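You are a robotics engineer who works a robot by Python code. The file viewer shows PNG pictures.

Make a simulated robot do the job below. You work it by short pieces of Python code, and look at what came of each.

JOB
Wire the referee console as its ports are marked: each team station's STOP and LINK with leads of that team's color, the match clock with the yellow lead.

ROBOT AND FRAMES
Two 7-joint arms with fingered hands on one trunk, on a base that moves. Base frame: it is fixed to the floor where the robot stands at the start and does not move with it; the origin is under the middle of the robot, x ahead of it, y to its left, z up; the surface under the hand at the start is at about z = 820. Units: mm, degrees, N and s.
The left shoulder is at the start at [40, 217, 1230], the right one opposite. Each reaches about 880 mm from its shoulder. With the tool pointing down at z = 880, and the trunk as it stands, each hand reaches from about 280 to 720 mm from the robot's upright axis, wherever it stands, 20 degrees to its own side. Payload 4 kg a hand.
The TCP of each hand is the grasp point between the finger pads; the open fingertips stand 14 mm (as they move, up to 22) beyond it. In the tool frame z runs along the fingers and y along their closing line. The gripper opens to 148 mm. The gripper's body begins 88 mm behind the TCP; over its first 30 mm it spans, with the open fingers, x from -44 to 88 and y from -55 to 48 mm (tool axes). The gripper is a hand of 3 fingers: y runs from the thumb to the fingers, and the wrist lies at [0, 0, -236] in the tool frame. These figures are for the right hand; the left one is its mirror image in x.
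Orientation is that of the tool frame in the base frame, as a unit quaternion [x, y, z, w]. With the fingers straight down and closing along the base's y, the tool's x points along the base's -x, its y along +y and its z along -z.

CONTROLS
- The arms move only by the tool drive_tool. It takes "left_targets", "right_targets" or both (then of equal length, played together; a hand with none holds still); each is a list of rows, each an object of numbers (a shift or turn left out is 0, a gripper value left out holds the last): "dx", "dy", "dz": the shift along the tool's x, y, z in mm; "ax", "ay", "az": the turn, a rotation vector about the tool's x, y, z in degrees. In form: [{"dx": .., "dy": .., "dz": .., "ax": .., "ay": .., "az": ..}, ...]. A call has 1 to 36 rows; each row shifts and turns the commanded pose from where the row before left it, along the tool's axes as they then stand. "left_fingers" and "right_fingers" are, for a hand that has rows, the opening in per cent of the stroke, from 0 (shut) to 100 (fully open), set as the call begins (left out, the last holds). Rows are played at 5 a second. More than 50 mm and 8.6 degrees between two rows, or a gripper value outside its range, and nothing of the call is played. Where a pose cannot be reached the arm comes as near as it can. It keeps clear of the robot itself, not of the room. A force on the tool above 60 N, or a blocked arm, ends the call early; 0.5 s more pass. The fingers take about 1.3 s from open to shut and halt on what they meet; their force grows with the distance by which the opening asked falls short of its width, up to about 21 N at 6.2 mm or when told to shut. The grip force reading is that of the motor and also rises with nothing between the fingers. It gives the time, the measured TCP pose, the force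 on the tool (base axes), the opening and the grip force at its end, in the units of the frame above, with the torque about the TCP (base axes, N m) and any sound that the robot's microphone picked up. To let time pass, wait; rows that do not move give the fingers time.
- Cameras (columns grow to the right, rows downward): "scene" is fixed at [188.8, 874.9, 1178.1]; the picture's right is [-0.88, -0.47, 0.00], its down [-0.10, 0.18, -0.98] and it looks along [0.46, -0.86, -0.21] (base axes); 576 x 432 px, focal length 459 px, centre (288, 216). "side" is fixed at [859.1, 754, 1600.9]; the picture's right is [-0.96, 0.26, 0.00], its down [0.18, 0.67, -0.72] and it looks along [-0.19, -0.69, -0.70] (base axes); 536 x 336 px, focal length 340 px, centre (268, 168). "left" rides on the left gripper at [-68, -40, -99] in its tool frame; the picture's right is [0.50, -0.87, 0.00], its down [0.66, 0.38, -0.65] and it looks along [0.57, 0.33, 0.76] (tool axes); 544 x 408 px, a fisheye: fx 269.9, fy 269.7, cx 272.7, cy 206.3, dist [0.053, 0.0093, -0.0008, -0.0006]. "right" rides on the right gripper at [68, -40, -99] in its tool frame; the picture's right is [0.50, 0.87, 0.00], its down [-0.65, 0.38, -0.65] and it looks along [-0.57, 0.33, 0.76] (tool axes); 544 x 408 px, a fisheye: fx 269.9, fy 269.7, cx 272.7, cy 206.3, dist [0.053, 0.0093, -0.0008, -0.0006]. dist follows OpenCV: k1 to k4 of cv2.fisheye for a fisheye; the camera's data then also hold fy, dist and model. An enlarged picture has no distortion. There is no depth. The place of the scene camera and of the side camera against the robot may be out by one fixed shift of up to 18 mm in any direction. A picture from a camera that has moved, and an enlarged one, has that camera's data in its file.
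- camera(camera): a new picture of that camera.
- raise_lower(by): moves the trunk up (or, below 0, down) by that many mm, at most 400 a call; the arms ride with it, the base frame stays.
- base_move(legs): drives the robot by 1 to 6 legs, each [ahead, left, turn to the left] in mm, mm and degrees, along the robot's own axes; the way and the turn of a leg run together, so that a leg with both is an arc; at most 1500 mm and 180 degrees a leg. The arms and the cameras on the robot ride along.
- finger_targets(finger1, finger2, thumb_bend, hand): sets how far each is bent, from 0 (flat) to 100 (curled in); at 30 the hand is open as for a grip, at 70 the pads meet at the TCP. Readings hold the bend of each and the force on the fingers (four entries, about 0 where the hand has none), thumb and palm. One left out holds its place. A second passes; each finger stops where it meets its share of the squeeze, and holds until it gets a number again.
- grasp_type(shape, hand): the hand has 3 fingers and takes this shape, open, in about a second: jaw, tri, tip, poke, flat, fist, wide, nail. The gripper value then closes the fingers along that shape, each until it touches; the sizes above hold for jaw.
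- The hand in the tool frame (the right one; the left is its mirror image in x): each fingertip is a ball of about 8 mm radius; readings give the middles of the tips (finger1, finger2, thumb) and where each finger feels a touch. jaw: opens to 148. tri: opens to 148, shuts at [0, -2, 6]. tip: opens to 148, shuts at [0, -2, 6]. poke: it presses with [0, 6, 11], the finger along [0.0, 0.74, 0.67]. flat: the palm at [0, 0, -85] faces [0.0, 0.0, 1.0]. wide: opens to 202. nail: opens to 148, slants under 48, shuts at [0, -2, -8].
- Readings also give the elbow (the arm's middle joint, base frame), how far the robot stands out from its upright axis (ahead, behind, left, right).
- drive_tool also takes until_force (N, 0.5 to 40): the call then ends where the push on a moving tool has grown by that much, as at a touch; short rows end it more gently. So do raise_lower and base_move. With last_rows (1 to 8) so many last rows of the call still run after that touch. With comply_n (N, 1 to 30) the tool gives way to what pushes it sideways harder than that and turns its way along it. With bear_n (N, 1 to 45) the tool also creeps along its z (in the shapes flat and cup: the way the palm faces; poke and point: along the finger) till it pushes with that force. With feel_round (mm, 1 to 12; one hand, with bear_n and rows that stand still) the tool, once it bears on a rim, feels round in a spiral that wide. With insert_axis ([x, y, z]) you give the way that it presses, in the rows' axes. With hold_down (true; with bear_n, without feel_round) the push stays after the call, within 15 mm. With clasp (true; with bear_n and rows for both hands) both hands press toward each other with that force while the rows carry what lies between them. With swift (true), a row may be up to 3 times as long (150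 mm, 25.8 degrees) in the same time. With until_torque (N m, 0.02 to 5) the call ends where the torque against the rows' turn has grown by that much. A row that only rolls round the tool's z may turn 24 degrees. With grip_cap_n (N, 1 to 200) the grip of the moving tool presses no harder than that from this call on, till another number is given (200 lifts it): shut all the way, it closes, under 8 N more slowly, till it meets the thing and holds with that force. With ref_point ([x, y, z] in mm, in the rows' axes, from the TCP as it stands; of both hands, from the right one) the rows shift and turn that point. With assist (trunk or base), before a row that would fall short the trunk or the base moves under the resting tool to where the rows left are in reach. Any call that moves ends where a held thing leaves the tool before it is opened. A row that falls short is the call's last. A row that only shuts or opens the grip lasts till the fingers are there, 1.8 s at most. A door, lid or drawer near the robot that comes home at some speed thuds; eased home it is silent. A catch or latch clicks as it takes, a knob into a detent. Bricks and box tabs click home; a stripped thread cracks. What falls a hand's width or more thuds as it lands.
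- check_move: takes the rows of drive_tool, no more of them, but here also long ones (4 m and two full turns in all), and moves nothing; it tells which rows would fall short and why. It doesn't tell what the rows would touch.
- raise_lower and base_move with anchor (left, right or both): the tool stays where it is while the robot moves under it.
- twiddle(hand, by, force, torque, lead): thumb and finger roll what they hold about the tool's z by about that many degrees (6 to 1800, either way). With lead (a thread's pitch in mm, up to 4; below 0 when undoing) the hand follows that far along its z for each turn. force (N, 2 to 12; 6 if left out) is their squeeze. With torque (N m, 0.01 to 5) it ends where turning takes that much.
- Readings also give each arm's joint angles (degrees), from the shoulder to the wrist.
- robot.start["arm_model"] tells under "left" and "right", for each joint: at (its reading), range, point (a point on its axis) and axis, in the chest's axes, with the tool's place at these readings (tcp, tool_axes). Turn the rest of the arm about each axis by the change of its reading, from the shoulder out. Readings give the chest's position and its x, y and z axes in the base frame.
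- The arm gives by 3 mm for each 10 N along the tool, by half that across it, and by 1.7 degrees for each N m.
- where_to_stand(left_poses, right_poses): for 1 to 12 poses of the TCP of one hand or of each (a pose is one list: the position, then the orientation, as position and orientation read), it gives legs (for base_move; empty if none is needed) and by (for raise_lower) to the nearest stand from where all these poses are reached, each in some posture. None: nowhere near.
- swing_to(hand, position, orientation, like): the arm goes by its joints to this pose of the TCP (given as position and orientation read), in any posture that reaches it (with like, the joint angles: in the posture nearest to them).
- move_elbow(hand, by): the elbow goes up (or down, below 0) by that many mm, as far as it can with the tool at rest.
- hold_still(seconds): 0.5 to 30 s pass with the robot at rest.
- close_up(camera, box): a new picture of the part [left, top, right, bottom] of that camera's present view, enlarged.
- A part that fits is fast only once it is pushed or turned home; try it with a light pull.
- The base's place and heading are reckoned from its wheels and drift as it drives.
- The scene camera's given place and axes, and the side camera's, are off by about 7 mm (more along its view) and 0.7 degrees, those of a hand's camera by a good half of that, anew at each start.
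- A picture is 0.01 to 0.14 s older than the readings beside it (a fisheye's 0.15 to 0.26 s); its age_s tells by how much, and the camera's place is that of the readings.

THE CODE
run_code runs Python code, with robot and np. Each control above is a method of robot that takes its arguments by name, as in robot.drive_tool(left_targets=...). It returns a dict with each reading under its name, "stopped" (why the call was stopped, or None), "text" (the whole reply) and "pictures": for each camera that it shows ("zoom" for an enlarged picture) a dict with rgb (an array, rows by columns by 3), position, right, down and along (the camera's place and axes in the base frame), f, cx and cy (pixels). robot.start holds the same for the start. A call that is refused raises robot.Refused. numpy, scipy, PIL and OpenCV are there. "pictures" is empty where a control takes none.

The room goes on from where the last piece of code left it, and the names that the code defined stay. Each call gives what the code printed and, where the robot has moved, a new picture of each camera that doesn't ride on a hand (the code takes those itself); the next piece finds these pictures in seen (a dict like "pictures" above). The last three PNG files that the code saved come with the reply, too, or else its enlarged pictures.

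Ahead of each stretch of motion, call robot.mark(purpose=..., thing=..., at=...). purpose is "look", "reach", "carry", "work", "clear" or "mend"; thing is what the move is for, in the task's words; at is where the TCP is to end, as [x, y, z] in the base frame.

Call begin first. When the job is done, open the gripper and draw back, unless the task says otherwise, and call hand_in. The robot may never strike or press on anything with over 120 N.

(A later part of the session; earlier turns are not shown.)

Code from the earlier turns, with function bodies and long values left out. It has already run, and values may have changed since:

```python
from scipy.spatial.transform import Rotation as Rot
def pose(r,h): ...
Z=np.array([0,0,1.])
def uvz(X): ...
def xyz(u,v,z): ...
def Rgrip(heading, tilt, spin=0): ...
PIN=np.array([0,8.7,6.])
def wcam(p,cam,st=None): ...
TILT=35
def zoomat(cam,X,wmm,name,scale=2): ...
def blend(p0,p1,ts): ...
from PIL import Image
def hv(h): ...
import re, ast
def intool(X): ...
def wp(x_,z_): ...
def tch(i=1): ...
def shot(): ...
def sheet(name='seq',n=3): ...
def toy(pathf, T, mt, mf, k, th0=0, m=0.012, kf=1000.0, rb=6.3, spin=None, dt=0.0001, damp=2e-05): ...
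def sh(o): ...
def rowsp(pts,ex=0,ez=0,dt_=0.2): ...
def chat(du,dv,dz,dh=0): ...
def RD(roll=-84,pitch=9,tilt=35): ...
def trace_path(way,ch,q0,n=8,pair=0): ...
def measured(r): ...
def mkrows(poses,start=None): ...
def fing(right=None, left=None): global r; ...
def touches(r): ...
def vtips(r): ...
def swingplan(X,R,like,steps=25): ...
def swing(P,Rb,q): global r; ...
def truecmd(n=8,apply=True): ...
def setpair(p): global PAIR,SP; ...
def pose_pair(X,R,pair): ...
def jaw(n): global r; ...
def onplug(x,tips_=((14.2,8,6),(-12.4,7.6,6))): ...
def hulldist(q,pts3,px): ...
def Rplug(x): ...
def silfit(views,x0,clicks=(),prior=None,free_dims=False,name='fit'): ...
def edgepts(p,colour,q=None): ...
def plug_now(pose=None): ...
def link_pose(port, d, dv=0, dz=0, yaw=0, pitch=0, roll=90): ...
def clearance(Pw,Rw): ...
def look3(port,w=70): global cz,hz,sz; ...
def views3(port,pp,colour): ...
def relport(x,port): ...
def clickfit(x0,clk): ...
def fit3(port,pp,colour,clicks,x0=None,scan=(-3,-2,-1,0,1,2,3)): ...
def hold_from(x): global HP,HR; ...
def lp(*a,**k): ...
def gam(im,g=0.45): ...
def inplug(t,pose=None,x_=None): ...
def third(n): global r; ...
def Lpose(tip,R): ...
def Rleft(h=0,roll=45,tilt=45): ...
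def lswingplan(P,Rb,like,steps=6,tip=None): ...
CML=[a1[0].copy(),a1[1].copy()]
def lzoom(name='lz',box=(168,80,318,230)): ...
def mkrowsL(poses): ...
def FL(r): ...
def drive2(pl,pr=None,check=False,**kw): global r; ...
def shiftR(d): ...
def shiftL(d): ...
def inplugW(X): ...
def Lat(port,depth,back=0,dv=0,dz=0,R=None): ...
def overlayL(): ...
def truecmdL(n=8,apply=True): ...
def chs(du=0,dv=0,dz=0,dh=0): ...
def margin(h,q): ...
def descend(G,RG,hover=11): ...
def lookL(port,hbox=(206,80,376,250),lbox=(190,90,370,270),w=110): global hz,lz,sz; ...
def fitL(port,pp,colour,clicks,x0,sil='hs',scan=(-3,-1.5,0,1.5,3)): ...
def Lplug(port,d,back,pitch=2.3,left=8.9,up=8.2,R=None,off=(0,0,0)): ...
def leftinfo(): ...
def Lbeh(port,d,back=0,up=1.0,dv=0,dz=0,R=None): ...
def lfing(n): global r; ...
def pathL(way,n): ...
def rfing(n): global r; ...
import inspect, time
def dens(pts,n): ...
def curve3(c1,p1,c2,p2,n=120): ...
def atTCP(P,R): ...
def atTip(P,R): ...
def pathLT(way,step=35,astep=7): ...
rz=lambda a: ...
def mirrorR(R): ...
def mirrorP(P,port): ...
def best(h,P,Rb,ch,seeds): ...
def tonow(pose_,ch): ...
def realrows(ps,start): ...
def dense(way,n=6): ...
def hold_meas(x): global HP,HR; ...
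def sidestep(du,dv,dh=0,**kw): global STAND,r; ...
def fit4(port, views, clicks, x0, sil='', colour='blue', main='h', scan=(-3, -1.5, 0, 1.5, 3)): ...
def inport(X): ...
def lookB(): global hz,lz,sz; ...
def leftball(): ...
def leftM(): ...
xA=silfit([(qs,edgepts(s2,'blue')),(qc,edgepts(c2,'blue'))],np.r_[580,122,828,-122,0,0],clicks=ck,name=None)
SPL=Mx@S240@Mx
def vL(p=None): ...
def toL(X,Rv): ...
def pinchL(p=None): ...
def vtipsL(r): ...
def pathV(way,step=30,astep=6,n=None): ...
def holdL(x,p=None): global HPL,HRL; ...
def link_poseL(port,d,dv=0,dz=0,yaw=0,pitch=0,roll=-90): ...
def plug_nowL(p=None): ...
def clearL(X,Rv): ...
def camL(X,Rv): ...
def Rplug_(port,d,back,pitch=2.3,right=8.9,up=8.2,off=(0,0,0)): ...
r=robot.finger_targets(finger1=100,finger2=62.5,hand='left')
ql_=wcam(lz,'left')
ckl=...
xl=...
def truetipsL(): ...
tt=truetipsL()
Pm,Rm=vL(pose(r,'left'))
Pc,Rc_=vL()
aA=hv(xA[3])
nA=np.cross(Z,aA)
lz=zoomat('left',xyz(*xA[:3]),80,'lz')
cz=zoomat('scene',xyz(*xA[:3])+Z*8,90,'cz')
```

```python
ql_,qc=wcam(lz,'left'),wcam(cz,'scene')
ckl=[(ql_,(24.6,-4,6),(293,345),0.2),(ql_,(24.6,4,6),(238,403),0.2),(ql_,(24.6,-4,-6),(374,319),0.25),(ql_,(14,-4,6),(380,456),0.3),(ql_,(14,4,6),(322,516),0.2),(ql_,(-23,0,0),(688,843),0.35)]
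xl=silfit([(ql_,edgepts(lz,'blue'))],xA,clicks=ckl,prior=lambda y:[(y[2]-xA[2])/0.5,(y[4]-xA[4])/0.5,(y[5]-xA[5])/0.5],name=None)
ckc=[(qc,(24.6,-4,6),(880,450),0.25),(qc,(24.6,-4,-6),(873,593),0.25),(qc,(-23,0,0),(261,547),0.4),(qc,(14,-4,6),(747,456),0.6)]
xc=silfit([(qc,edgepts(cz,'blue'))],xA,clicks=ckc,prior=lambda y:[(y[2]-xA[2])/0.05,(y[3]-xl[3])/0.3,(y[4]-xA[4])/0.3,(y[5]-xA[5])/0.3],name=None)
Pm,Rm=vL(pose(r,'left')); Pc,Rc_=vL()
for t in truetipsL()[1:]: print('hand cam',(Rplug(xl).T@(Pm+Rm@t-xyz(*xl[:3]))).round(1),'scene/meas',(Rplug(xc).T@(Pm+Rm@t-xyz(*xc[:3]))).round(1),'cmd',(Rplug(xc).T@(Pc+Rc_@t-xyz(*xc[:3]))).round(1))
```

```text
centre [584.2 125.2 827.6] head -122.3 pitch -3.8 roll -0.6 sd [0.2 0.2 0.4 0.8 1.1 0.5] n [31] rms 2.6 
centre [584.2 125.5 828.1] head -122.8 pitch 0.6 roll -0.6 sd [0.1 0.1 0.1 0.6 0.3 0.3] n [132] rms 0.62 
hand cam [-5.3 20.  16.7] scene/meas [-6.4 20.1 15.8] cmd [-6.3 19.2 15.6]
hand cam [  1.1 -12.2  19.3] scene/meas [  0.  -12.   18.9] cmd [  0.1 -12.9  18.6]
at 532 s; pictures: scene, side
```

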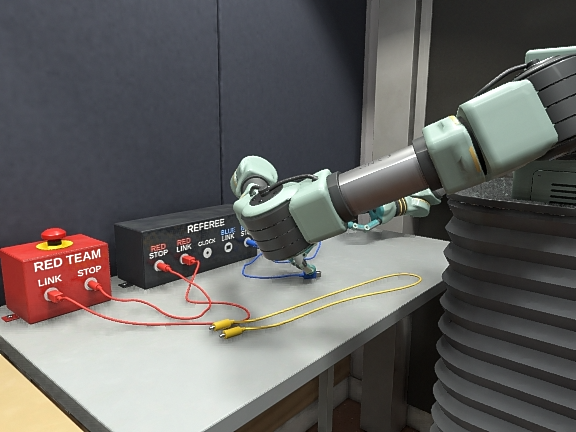

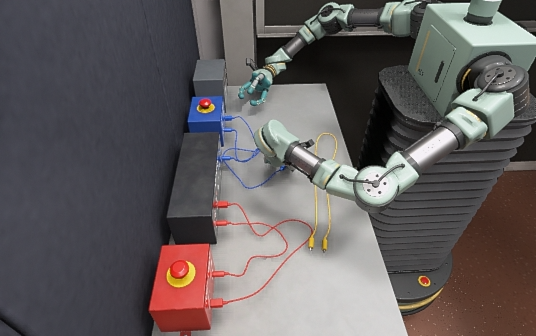

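```python
aA=hv(-122.6); nA=np.cross(Z,aA)
Pc,Rc_=vL(); piv=Pc+Rc_@np.array([12.5,7.3,2.9]); Q=rz(4.0); X,_=pinchL()
X1=piv+Q@(X-piv)-nA*3.2+aA*0.8; R1=Q@Rc_
pl=blend(CML,toL(X1,R1),[.45,.9])+[toL(X1-Z*k,R1) for k in (2,5,8,11,13.3,14.6,14.8)]
drive2(pl,until_force=2.5); print(vtipsL(r).tolist(),r['left_bend']); time.sleep(0.3)
lz=zoomat('left',xyz(*xA[:3]),80,'lz'); cz=zoomat('scene',xyz(*xA[:3])+Z*5,90,'cz')
```

```text
t 534.3 stop None P [595.2  -2.6 839.5] uvz [581.  129.2 839.5] F [0.8, 0.1, 0.9] T [0.01, -0.03, 0.06] q [ 58.  28. -60.  80. 121. -98.  20.] base [74.9, 48.2, -12.4]
   bend [100.0, 62.0, 65.0] ff [0.0, 1.7, 0.0, 0.0, 0.0, 0.0] tips [[18.4, -11.3, -45.0], [19.4, 11.1, 5.8], [0.4, -15.5, 2.7]] grip 1.2
   > left_touch: [-, [20.0, 6.3, 15.1], -]
   > left joints allow a turn about the tool's z of: [220.0, -190.0]
   left meas-cmd [ 1.5 -0.2  0.3] | right [ 1.1  0.4 -0.2] ff [0.0, 0.0, 0.1, 0.0, 0.0, 0.0]
   left force u,v,z [0.8 0.3 0.9] ff [0.0, 1.7, 0.0, 0.0, 0.0, 0.0] touch [None, [20.0, 6.3, 15.1], None]
   force u,v,z [ 0.2 -0.4  0.4]
[[0.6, 21.6, -45.0], [-19.3, 11.3, 5.8], [13.2, 8.1, 2.7]] [100.0, 62.0, 65.0]
at 534 s; pictures: scene, side, lz.png, cz.png
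```

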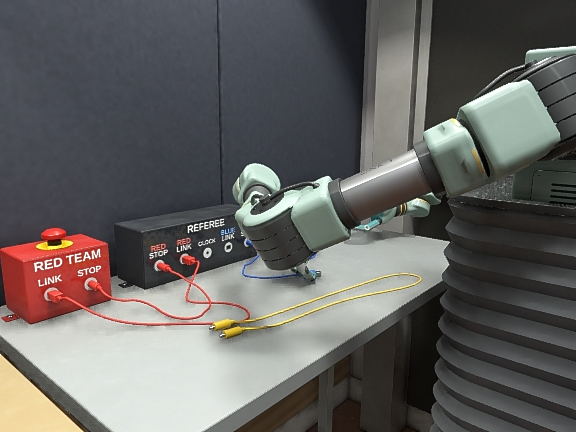

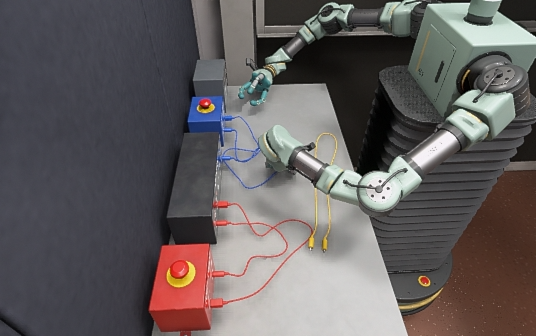

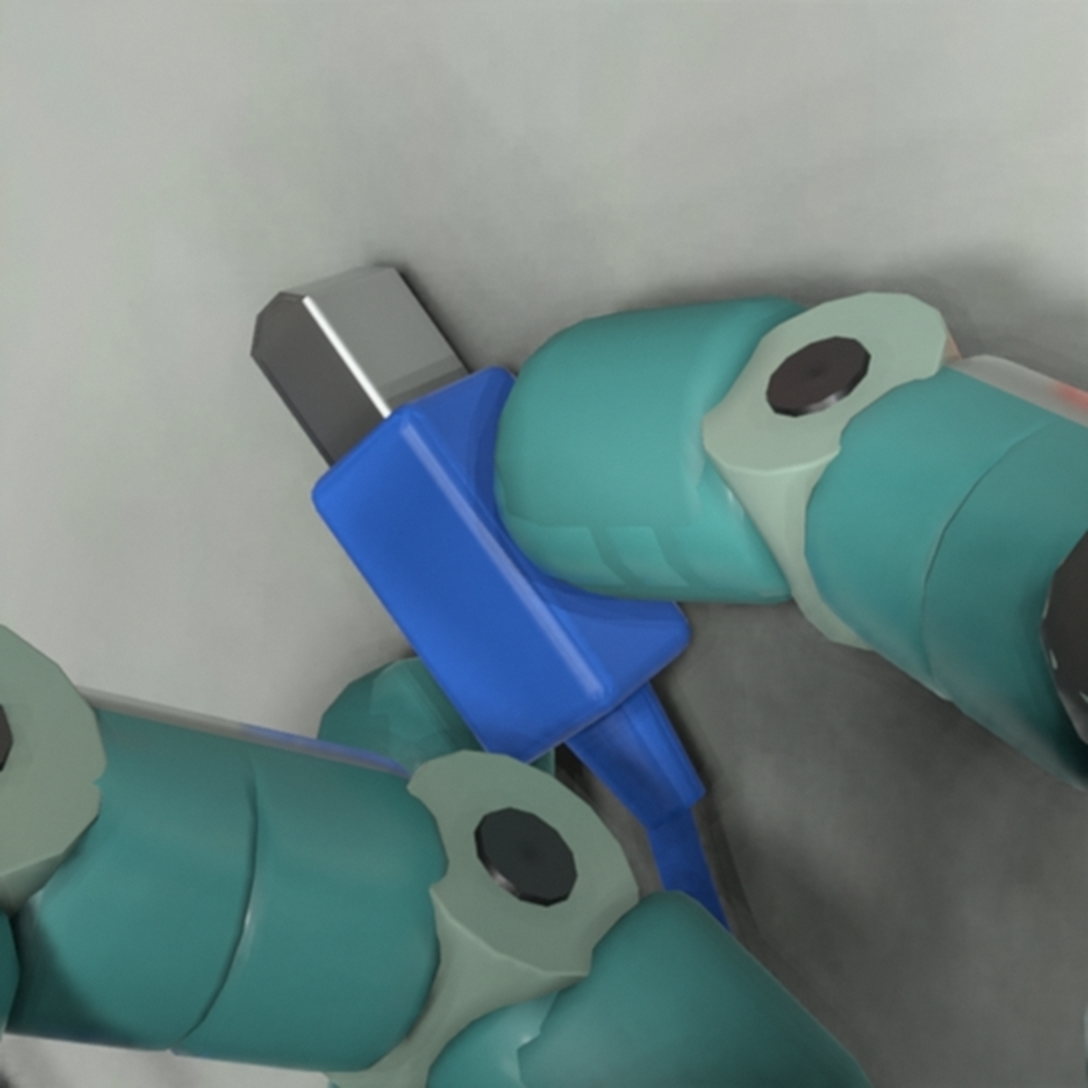

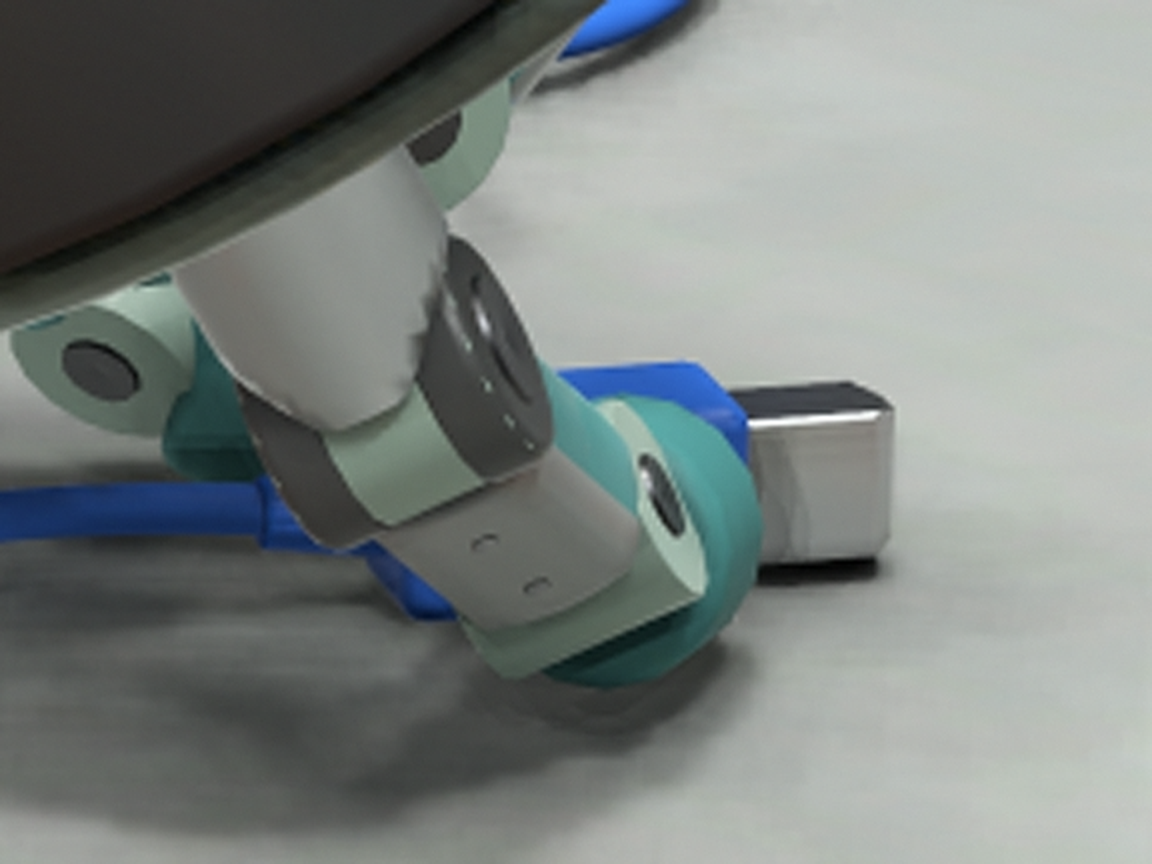

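```python
def jawL(n):
    global r
    r=robot.finger_targets(finger2=float(n),hand='left'); print('   t',r['time'],'bend',r['left_bend'],'ff',r['left_finger forces'],'tips',vtipsL(r)[1:].tolist(),'touch',[None if t is None else (np.array(t)@SPL).round(1).tolist() for t in (r.get('left_touch') or [])])
jawL(73); time.sleep(0.3)
lz=zoomat('left',xyz(*xA[:3]),80,'lz'); cz=zoomat('scene',xyz(*xA[:3])+Z*5,90,'cz')
```

```text
t 535.3 bend [100.0, 65.0, 65.0] ff [0.0, 1.9, 0.1, 0.1, 0.9, 0.0] tips [[-15.2, 8.1, 7.3], [13.8, 7.9, 2.4]] touch [None, [-9.5, 9.2, 10.6], [6.4, 6.3, 3.7]]
at 535 s; pictures: scene, side, lz.png, cz.png
```

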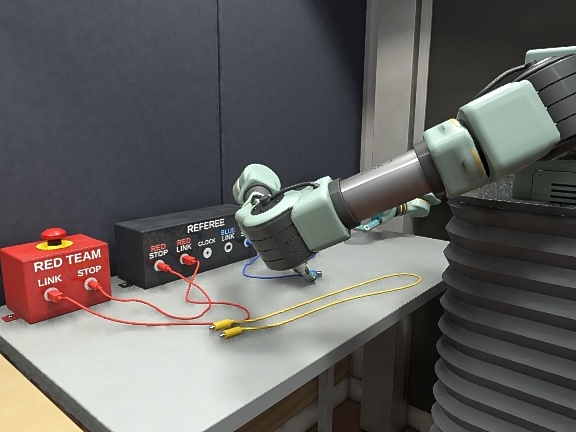

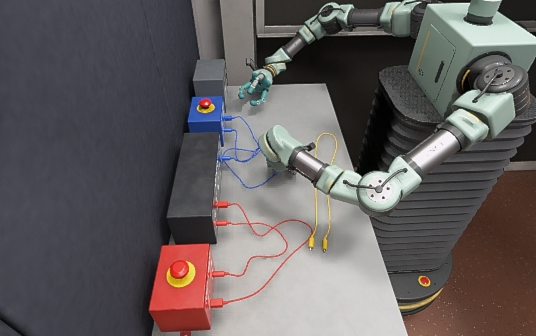

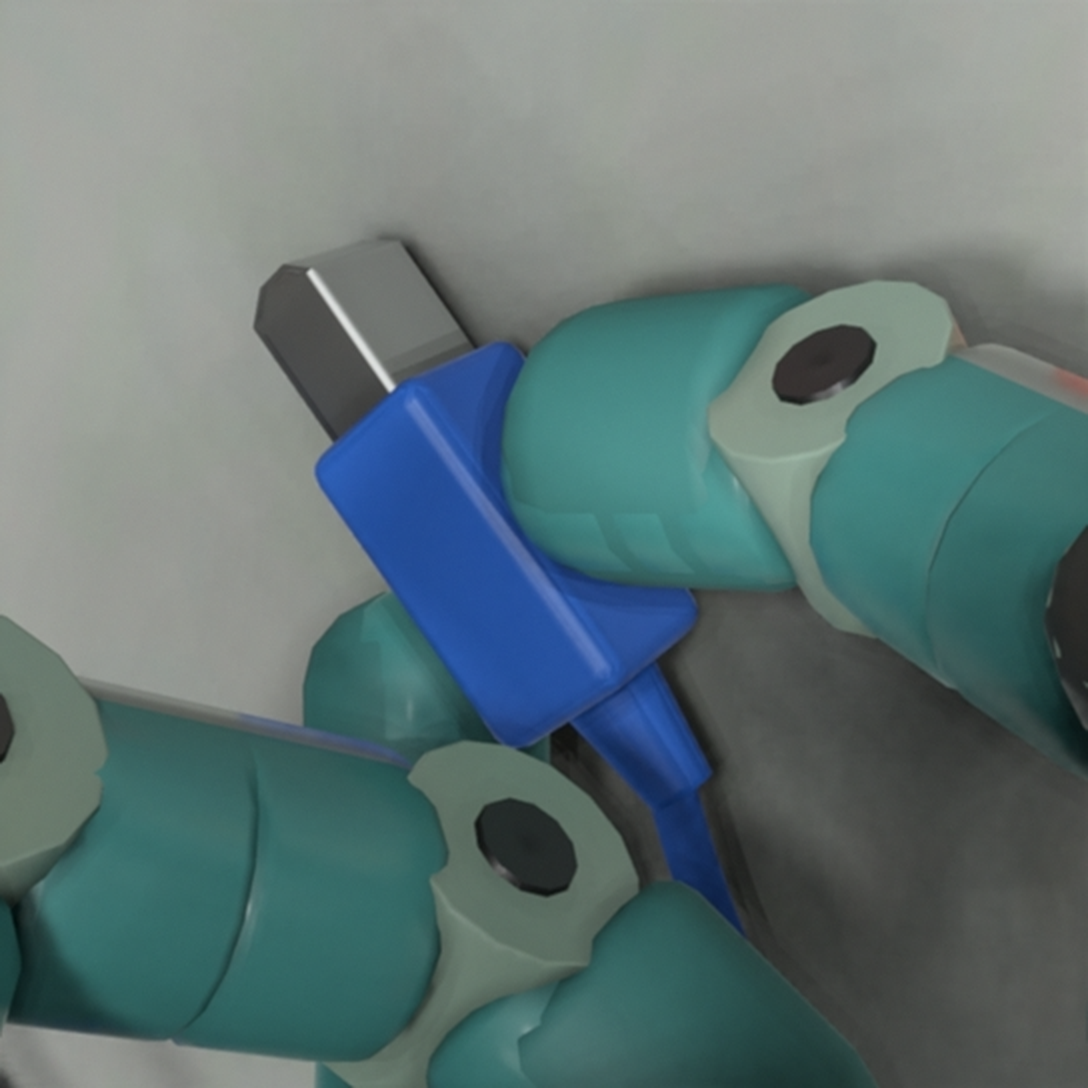

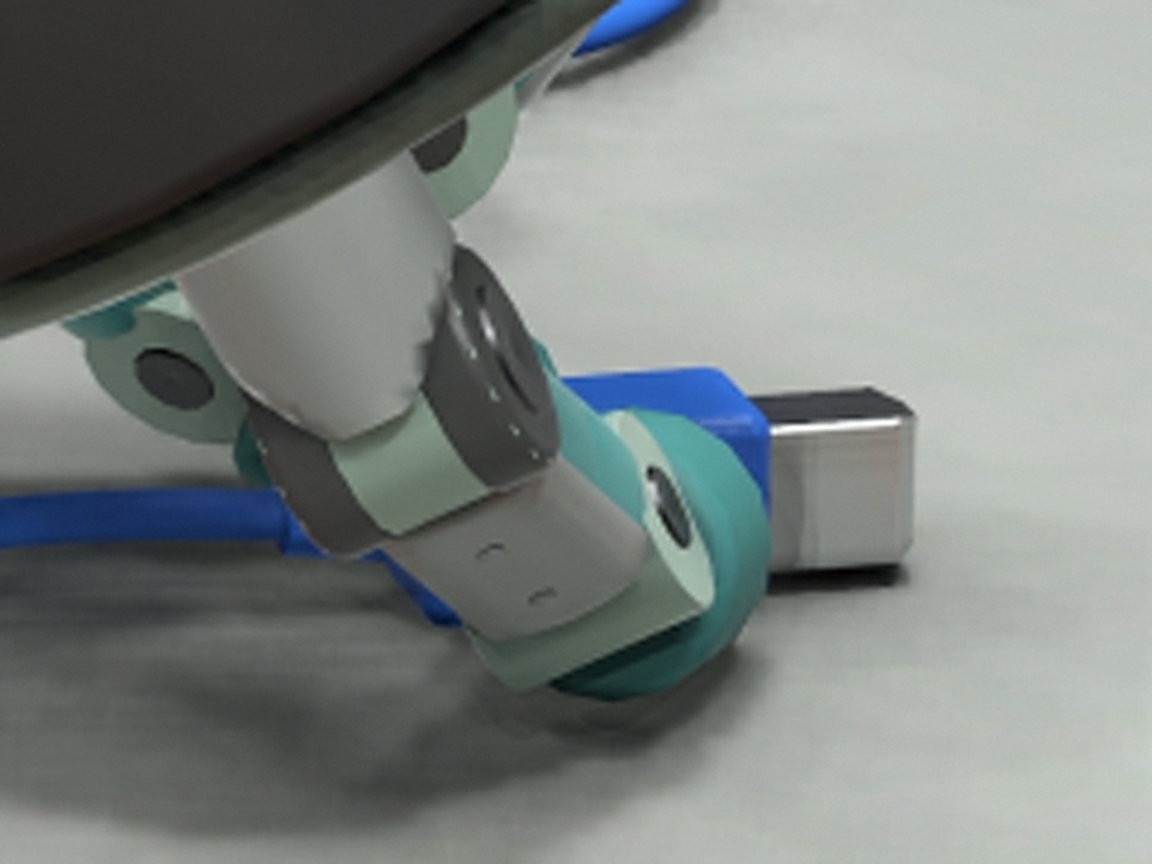

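```python
import time
r=robot.hold_still(seconds=0.5)
print(r['text'][:2500])
qz=lzoom('lz')
pl=robot.camera(camera='left')['pictures']['left']; Image.fromarray(pl['rgb']).resize((1088,816)).save('l.png')
```

```text
time: 535.8
left_position: [593.8, -3.0, 838.6]
left_orientation: [0.93, 0.21, -0.203, 0.223]
left_ft_force: [0.5, 0.8, 1.9]
left_mean force: [-0.07, 0.15, 1.26]
left_torque: [0.0, 0.01, 0.01]
left_width: 36.8
left_grasp_force: 1.6
left_shape: fingers
left_bend: [100.0, 65.0, 66.0]
left_finger forces: [0.1, 1.8, 0.0, 0.0, 0.9, 0.0]
left_fingertips: [[18.4, -11.3, -45.0], [14.6, 9.1, 7.3], [-0.4, -15.0, 3.1]]
left_touch: [-, [14.1, 2.8, 10.5], [2.5, -9.5, 3.7]]
left_joint angles: [58.0, 27.6, -60.2, 80.3, 121.0, -97.7, 20.5]
left_elbow: [479.3, 333.3, 1015.1]
right_position: [636.7, -327.7, 900.6]
right_orientation: [0.724, -0.141, 0.345, -0.581]
right_ft_force: [0.2, -0.9, -0.5]
right_mean force: [0.11, 0.21, 0.19]
right_torque: [0.03, 0.01, 0.0]
right_width: 35.3
right_grasp_force: 0.1
right_shape: jaw
right_bend: [60.0, 61.0, 60.0]
right_finger forces: [0.0, 0.0, 0.0, 0.0, 0.0, 0.0]
right_fingertips: [[22.0, 12.7, 6.1], [-22.2, 12.6, 7.1], [-0.1, -25.3, 5.9]]
right_joint angles: [74.8, 48.5, -117.5, 62.7, -127.0, -64.1, 41.9]
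right_elbow: [257.4, -475.3, 1098.4]
trunk travel left (down, up): [-349.0, 157.0]
robot x, y, heading: [74.9, 48.2, -12.4]
stands out: [671.0, 276.0, 442.0, 548.0]
chest position: [81.4, 45.9, 1178.9]
chest axes: [[0.9767, -0.2146, -0.0047], [0.2146, 0.9767, 0.0009], [0.0044, -0.0019, 1.0]]
at 536 s; pictures: scene, side, lz.png, l.png
```

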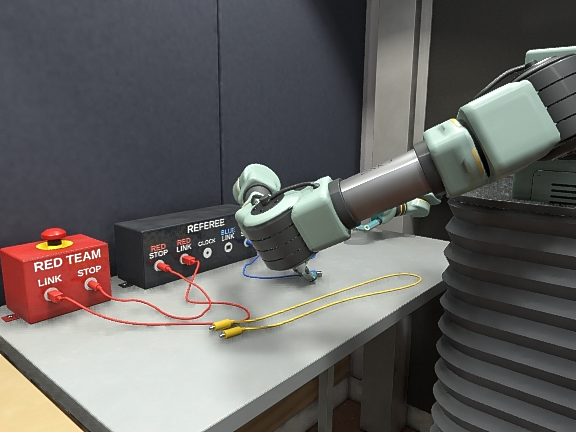

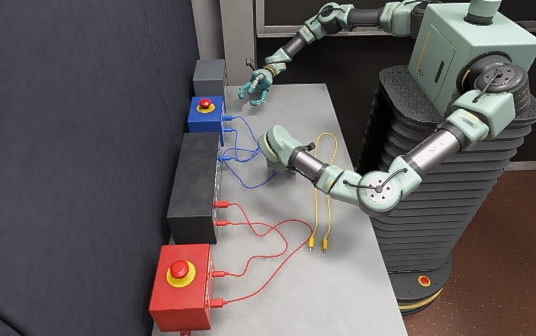

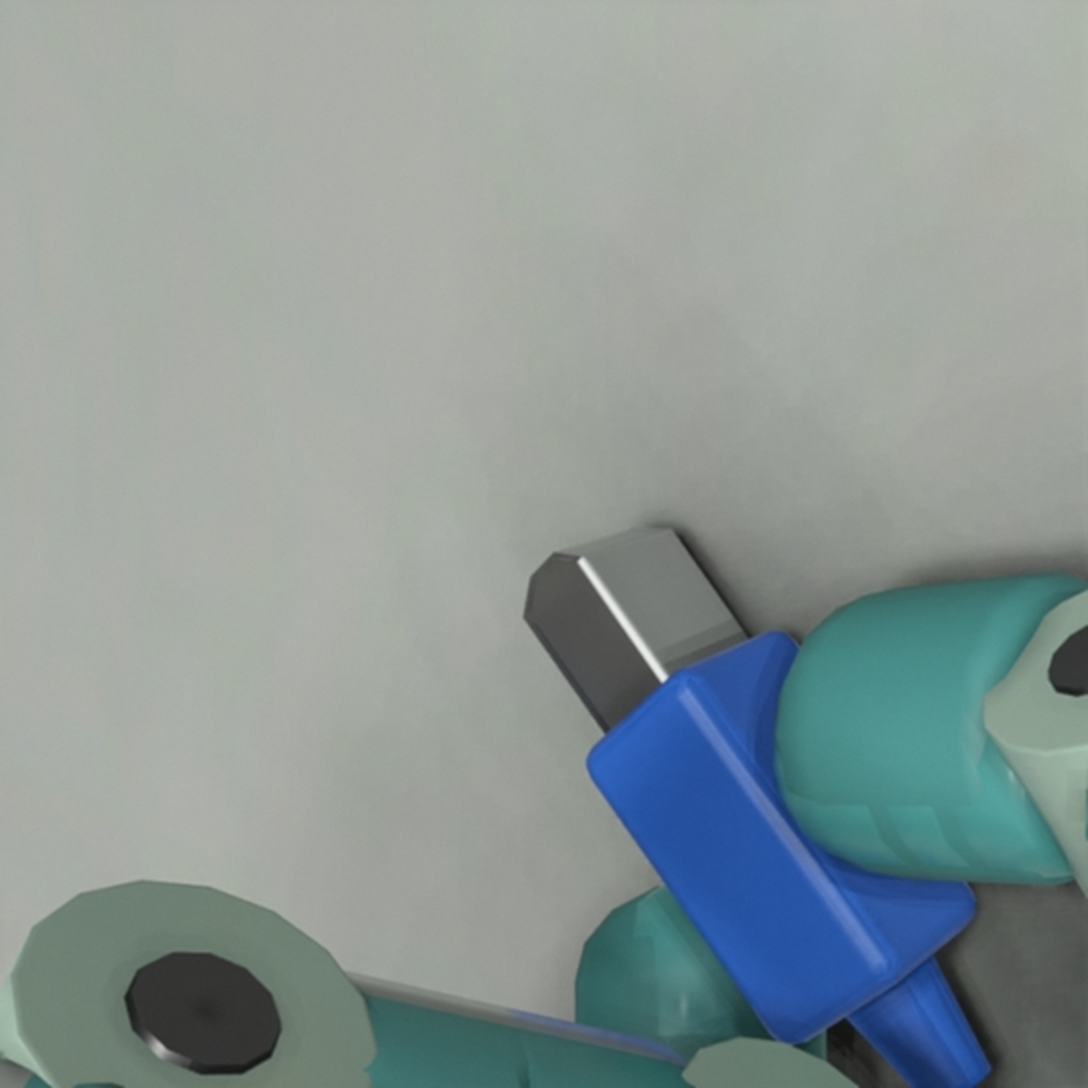

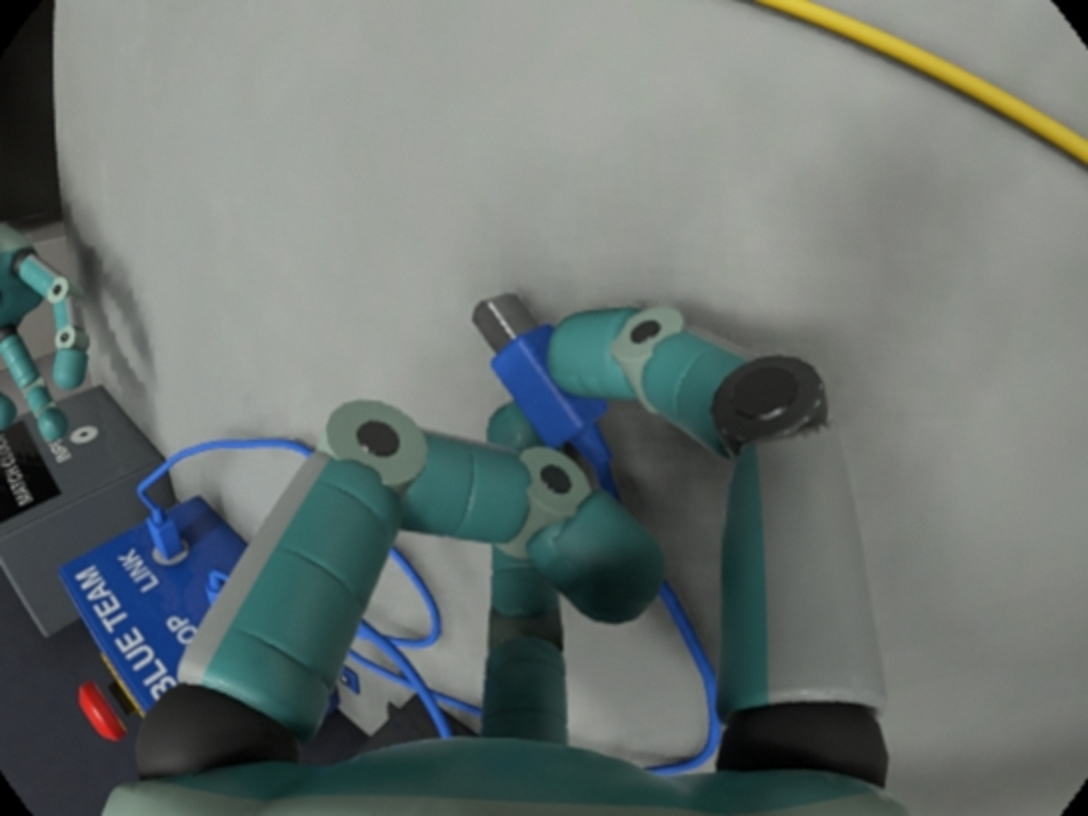

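```python
import linecache
ks=sorted([k for k in linecache.cache if k.startswith('code')],key=lambda k:int(k[4:]))
ql_=wcam(lz,'left')
ckl=[(ql_,(24.6,-4,6),(311,270),0.2),(ql_,(24.6,4,6),(255,327),0.2),(ql_,(24.6,-4,-6),(397,240),0.25),(ql_,(14,-4,6),(394,389),0.3),(ql_,(14,4,6),(335,440),0.2),(ql_,(-23,0,0),(678,790),0.35)]
print('xA',xA)
xl=silfit([(ql_,edgepts(lz,'blue'))],xA,clicks=ckl,name='fit')
holdL(xl,pose(r,'left'))
print(plug_nowL(pose(r,'left')).round(1), plug_nowL().round(1))
print('PIN',PIN,'TILT',TILT)
X,Rv=link_poseL('cBL',-15,0,6,3,4,-84); print(uvz(X),clearL(X,Rv))
X,Rv=link_poseL('cBL',0,0,0,3,3.5,-87); print(uvz(X),clearL(X,Rv))
X,Rv=link_poseL('cBL',0,0,0,0,3.5,-90); print(uvz(X),clearL(X,Rv))
print('right hold HP',HP,(Rot.from_matrix(Rgrip(0,TILT)@HR).as_euler('ZYX',degrees=True)).round(1))
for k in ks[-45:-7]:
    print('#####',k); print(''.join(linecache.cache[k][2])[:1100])
```

```text
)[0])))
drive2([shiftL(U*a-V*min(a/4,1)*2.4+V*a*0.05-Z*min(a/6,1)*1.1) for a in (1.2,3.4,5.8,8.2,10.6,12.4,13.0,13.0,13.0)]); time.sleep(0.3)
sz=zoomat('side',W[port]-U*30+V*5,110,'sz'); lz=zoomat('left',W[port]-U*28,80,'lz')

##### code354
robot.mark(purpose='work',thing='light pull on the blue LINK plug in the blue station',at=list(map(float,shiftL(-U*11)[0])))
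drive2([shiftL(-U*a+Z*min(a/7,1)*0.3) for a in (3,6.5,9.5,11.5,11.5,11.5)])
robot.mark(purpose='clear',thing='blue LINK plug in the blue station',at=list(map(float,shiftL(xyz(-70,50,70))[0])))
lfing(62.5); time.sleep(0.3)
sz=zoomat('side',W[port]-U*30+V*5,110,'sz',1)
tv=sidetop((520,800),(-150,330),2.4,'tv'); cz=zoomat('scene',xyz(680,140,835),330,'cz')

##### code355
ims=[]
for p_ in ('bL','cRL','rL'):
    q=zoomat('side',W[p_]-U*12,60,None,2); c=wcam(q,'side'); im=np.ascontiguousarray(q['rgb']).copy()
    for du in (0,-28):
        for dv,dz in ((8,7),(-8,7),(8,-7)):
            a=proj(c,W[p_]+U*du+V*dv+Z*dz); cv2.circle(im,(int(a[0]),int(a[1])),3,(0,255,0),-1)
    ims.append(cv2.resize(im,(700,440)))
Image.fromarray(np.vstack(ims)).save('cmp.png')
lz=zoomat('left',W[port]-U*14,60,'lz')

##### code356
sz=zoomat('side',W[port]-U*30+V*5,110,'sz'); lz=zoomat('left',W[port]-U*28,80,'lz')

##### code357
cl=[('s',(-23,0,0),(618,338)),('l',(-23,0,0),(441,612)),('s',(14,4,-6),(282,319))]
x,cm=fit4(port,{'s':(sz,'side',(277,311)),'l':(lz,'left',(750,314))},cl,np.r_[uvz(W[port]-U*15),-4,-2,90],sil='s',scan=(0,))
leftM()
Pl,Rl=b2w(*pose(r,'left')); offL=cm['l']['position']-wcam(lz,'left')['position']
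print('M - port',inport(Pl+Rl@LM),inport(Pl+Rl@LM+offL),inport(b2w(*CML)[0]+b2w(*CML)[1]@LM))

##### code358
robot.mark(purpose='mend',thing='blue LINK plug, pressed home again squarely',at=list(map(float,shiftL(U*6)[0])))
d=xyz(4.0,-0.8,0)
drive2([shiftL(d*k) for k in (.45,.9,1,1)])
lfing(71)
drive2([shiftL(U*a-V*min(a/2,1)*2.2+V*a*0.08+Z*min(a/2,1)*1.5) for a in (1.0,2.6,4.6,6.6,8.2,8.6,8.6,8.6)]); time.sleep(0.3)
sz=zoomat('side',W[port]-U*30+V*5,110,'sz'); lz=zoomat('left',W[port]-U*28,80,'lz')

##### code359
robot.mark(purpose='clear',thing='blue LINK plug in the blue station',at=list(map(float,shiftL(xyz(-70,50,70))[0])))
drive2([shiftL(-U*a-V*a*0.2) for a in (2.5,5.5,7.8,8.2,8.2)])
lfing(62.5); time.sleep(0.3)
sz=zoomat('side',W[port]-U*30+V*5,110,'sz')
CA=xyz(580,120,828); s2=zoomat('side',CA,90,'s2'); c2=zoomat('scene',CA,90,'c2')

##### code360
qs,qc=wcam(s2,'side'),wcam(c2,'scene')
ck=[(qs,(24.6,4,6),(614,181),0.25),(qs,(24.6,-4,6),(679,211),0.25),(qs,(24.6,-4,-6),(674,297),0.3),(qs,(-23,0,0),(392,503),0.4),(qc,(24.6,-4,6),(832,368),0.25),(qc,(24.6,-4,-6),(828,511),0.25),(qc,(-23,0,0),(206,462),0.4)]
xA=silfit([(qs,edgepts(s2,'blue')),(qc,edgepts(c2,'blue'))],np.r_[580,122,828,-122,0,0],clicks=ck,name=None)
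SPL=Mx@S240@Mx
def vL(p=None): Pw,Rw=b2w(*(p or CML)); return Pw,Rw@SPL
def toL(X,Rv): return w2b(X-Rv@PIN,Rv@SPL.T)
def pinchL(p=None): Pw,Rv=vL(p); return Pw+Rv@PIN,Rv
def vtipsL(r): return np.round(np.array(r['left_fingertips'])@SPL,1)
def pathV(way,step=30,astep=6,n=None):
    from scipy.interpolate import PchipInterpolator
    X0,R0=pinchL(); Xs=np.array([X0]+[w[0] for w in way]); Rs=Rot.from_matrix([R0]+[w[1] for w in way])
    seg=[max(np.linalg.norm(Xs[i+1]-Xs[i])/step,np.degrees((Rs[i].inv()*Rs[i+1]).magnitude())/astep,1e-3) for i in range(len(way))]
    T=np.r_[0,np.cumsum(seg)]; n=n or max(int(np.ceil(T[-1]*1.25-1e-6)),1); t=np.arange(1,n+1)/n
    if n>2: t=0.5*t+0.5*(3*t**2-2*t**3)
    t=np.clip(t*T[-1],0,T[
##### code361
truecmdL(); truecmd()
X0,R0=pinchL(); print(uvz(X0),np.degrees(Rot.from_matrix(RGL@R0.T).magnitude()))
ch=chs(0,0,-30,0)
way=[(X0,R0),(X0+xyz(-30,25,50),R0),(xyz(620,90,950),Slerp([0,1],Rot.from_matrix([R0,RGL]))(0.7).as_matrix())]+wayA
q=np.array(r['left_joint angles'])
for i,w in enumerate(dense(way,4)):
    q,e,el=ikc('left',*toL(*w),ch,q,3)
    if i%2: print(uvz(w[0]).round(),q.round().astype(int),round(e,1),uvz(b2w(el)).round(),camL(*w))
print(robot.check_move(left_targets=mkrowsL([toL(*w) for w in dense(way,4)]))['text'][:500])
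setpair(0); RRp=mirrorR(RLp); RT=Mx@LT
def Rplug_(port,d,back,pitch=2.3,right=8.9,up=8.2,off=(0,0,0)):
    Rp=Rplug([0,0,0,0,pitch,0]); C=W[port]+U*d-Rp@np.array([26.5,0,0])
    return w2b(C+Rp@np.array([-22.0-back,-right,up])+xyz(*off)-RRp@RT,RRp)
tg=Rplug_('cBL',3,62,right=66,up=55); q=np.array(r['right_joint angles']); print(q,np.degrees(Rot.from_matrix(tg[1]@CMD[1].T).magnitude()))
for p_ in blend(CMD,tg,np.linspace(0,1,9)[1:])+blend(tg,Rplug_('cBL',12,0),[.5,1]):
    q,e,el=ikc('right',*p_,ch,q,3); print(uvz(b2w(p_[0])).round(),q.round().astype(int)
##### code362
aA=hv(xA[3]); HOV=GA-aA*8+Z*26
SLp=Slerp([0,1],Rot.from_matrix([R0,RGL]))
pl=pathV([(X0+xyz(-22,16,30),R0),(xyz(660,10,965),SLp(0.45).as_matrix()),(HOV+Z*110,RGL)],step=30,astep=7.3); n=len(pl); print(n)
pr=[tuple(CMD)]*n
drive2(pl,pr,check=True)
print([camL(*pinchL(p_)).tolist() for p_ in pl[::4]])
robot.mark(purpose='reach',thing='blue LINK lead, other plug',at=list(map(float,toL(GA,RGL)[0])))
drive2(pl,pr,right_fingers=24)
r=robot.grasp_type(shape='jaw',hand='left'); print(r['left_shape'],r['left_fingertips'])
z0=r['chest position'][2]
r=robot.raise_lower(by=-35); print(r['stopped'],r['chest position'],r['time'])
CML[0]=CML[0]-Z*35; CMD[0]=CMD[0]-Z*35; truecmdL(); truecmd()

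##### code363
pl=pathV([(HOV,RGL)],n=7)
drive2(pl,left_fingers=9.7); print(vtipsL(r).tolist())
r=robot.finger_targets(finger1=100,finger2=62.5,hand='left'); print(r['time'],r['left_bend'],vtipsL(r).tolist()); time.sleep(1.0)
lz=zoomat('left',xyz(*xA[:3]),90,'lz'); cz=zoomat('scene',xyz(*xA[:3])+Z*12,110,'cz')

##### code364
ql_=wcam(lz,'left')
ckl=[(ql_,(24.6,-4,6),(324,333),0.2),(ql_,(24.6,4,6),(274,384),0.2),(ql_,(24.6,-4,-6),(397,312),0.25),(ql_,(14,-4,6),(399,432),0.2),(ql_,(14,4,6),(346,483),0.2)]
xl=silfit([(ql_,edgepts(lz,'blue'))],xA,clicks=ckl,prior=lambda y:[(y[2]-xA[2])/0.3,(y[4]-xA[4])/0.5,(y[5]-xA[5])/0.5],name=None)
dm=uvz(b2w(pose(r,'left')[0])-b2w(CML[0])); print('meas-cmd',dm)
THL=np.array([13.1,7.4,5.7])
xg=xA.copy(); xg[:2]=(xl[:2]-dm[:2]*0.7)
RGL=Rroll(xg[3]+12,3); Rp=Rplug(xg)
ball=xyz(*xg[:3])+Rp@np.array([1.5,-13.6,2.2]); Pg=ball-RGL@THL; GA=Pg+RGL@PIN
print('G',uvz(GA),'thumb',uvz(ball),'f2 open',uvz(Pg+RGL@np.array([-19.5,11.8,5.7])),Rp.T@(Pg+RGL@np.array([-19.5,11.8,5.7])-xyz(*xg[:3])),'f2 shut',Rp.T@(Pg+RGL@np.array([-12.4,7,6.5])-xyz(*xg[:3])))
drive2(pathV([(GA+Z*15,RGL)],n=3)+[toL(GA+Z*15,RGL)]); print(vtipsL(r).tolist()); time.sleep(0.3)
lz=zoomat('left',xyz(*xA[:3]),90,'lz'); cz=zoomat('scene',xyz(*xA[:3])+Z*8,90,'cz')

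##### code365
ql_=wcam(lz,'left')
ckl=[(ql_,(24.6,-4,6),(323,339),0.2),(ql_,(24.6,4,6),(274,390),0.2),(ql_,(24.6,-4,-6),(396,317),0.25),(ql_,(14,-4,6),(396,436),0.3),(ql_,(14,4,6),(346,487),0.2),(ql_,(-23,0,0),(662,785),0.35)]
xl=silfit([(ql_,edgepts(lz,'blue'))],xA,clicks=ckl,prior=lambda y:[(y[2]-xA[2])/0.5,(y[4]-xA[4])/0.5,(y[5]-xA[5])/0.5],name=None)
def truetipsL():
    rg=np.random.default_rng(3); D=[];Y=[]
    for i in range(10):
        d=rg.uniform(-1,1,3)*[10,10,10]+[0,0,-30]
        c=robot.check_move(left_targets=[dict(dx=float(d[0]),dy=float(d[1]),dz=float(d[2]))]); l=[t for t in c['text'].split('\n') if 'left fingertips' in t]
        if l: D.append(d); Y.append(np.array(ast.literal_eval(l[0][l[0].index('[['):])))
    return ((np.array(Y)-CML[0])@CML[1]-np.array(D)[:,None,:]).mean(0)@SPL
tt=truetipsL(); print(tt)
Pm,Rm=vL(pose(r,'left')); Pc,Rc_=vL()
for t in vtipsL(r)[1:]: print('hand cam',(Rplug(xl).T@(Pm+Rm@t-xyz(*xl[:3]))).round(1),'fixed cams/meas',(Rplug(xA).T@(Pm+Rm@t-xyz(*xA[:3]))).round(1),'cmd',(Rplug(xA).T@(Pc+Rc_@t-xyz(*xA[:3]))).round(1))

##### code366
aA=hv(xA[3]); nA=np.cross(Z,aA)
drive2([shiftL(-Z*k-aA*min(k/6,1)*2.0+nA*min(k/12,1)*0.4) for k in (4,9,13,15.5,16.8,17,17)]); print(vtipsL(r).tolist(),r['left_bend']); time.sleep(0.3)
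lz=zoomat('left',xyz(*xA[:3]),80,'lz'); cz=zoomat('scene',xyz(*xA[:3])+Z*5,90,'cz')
at 536 s; pictures: fit.png
```

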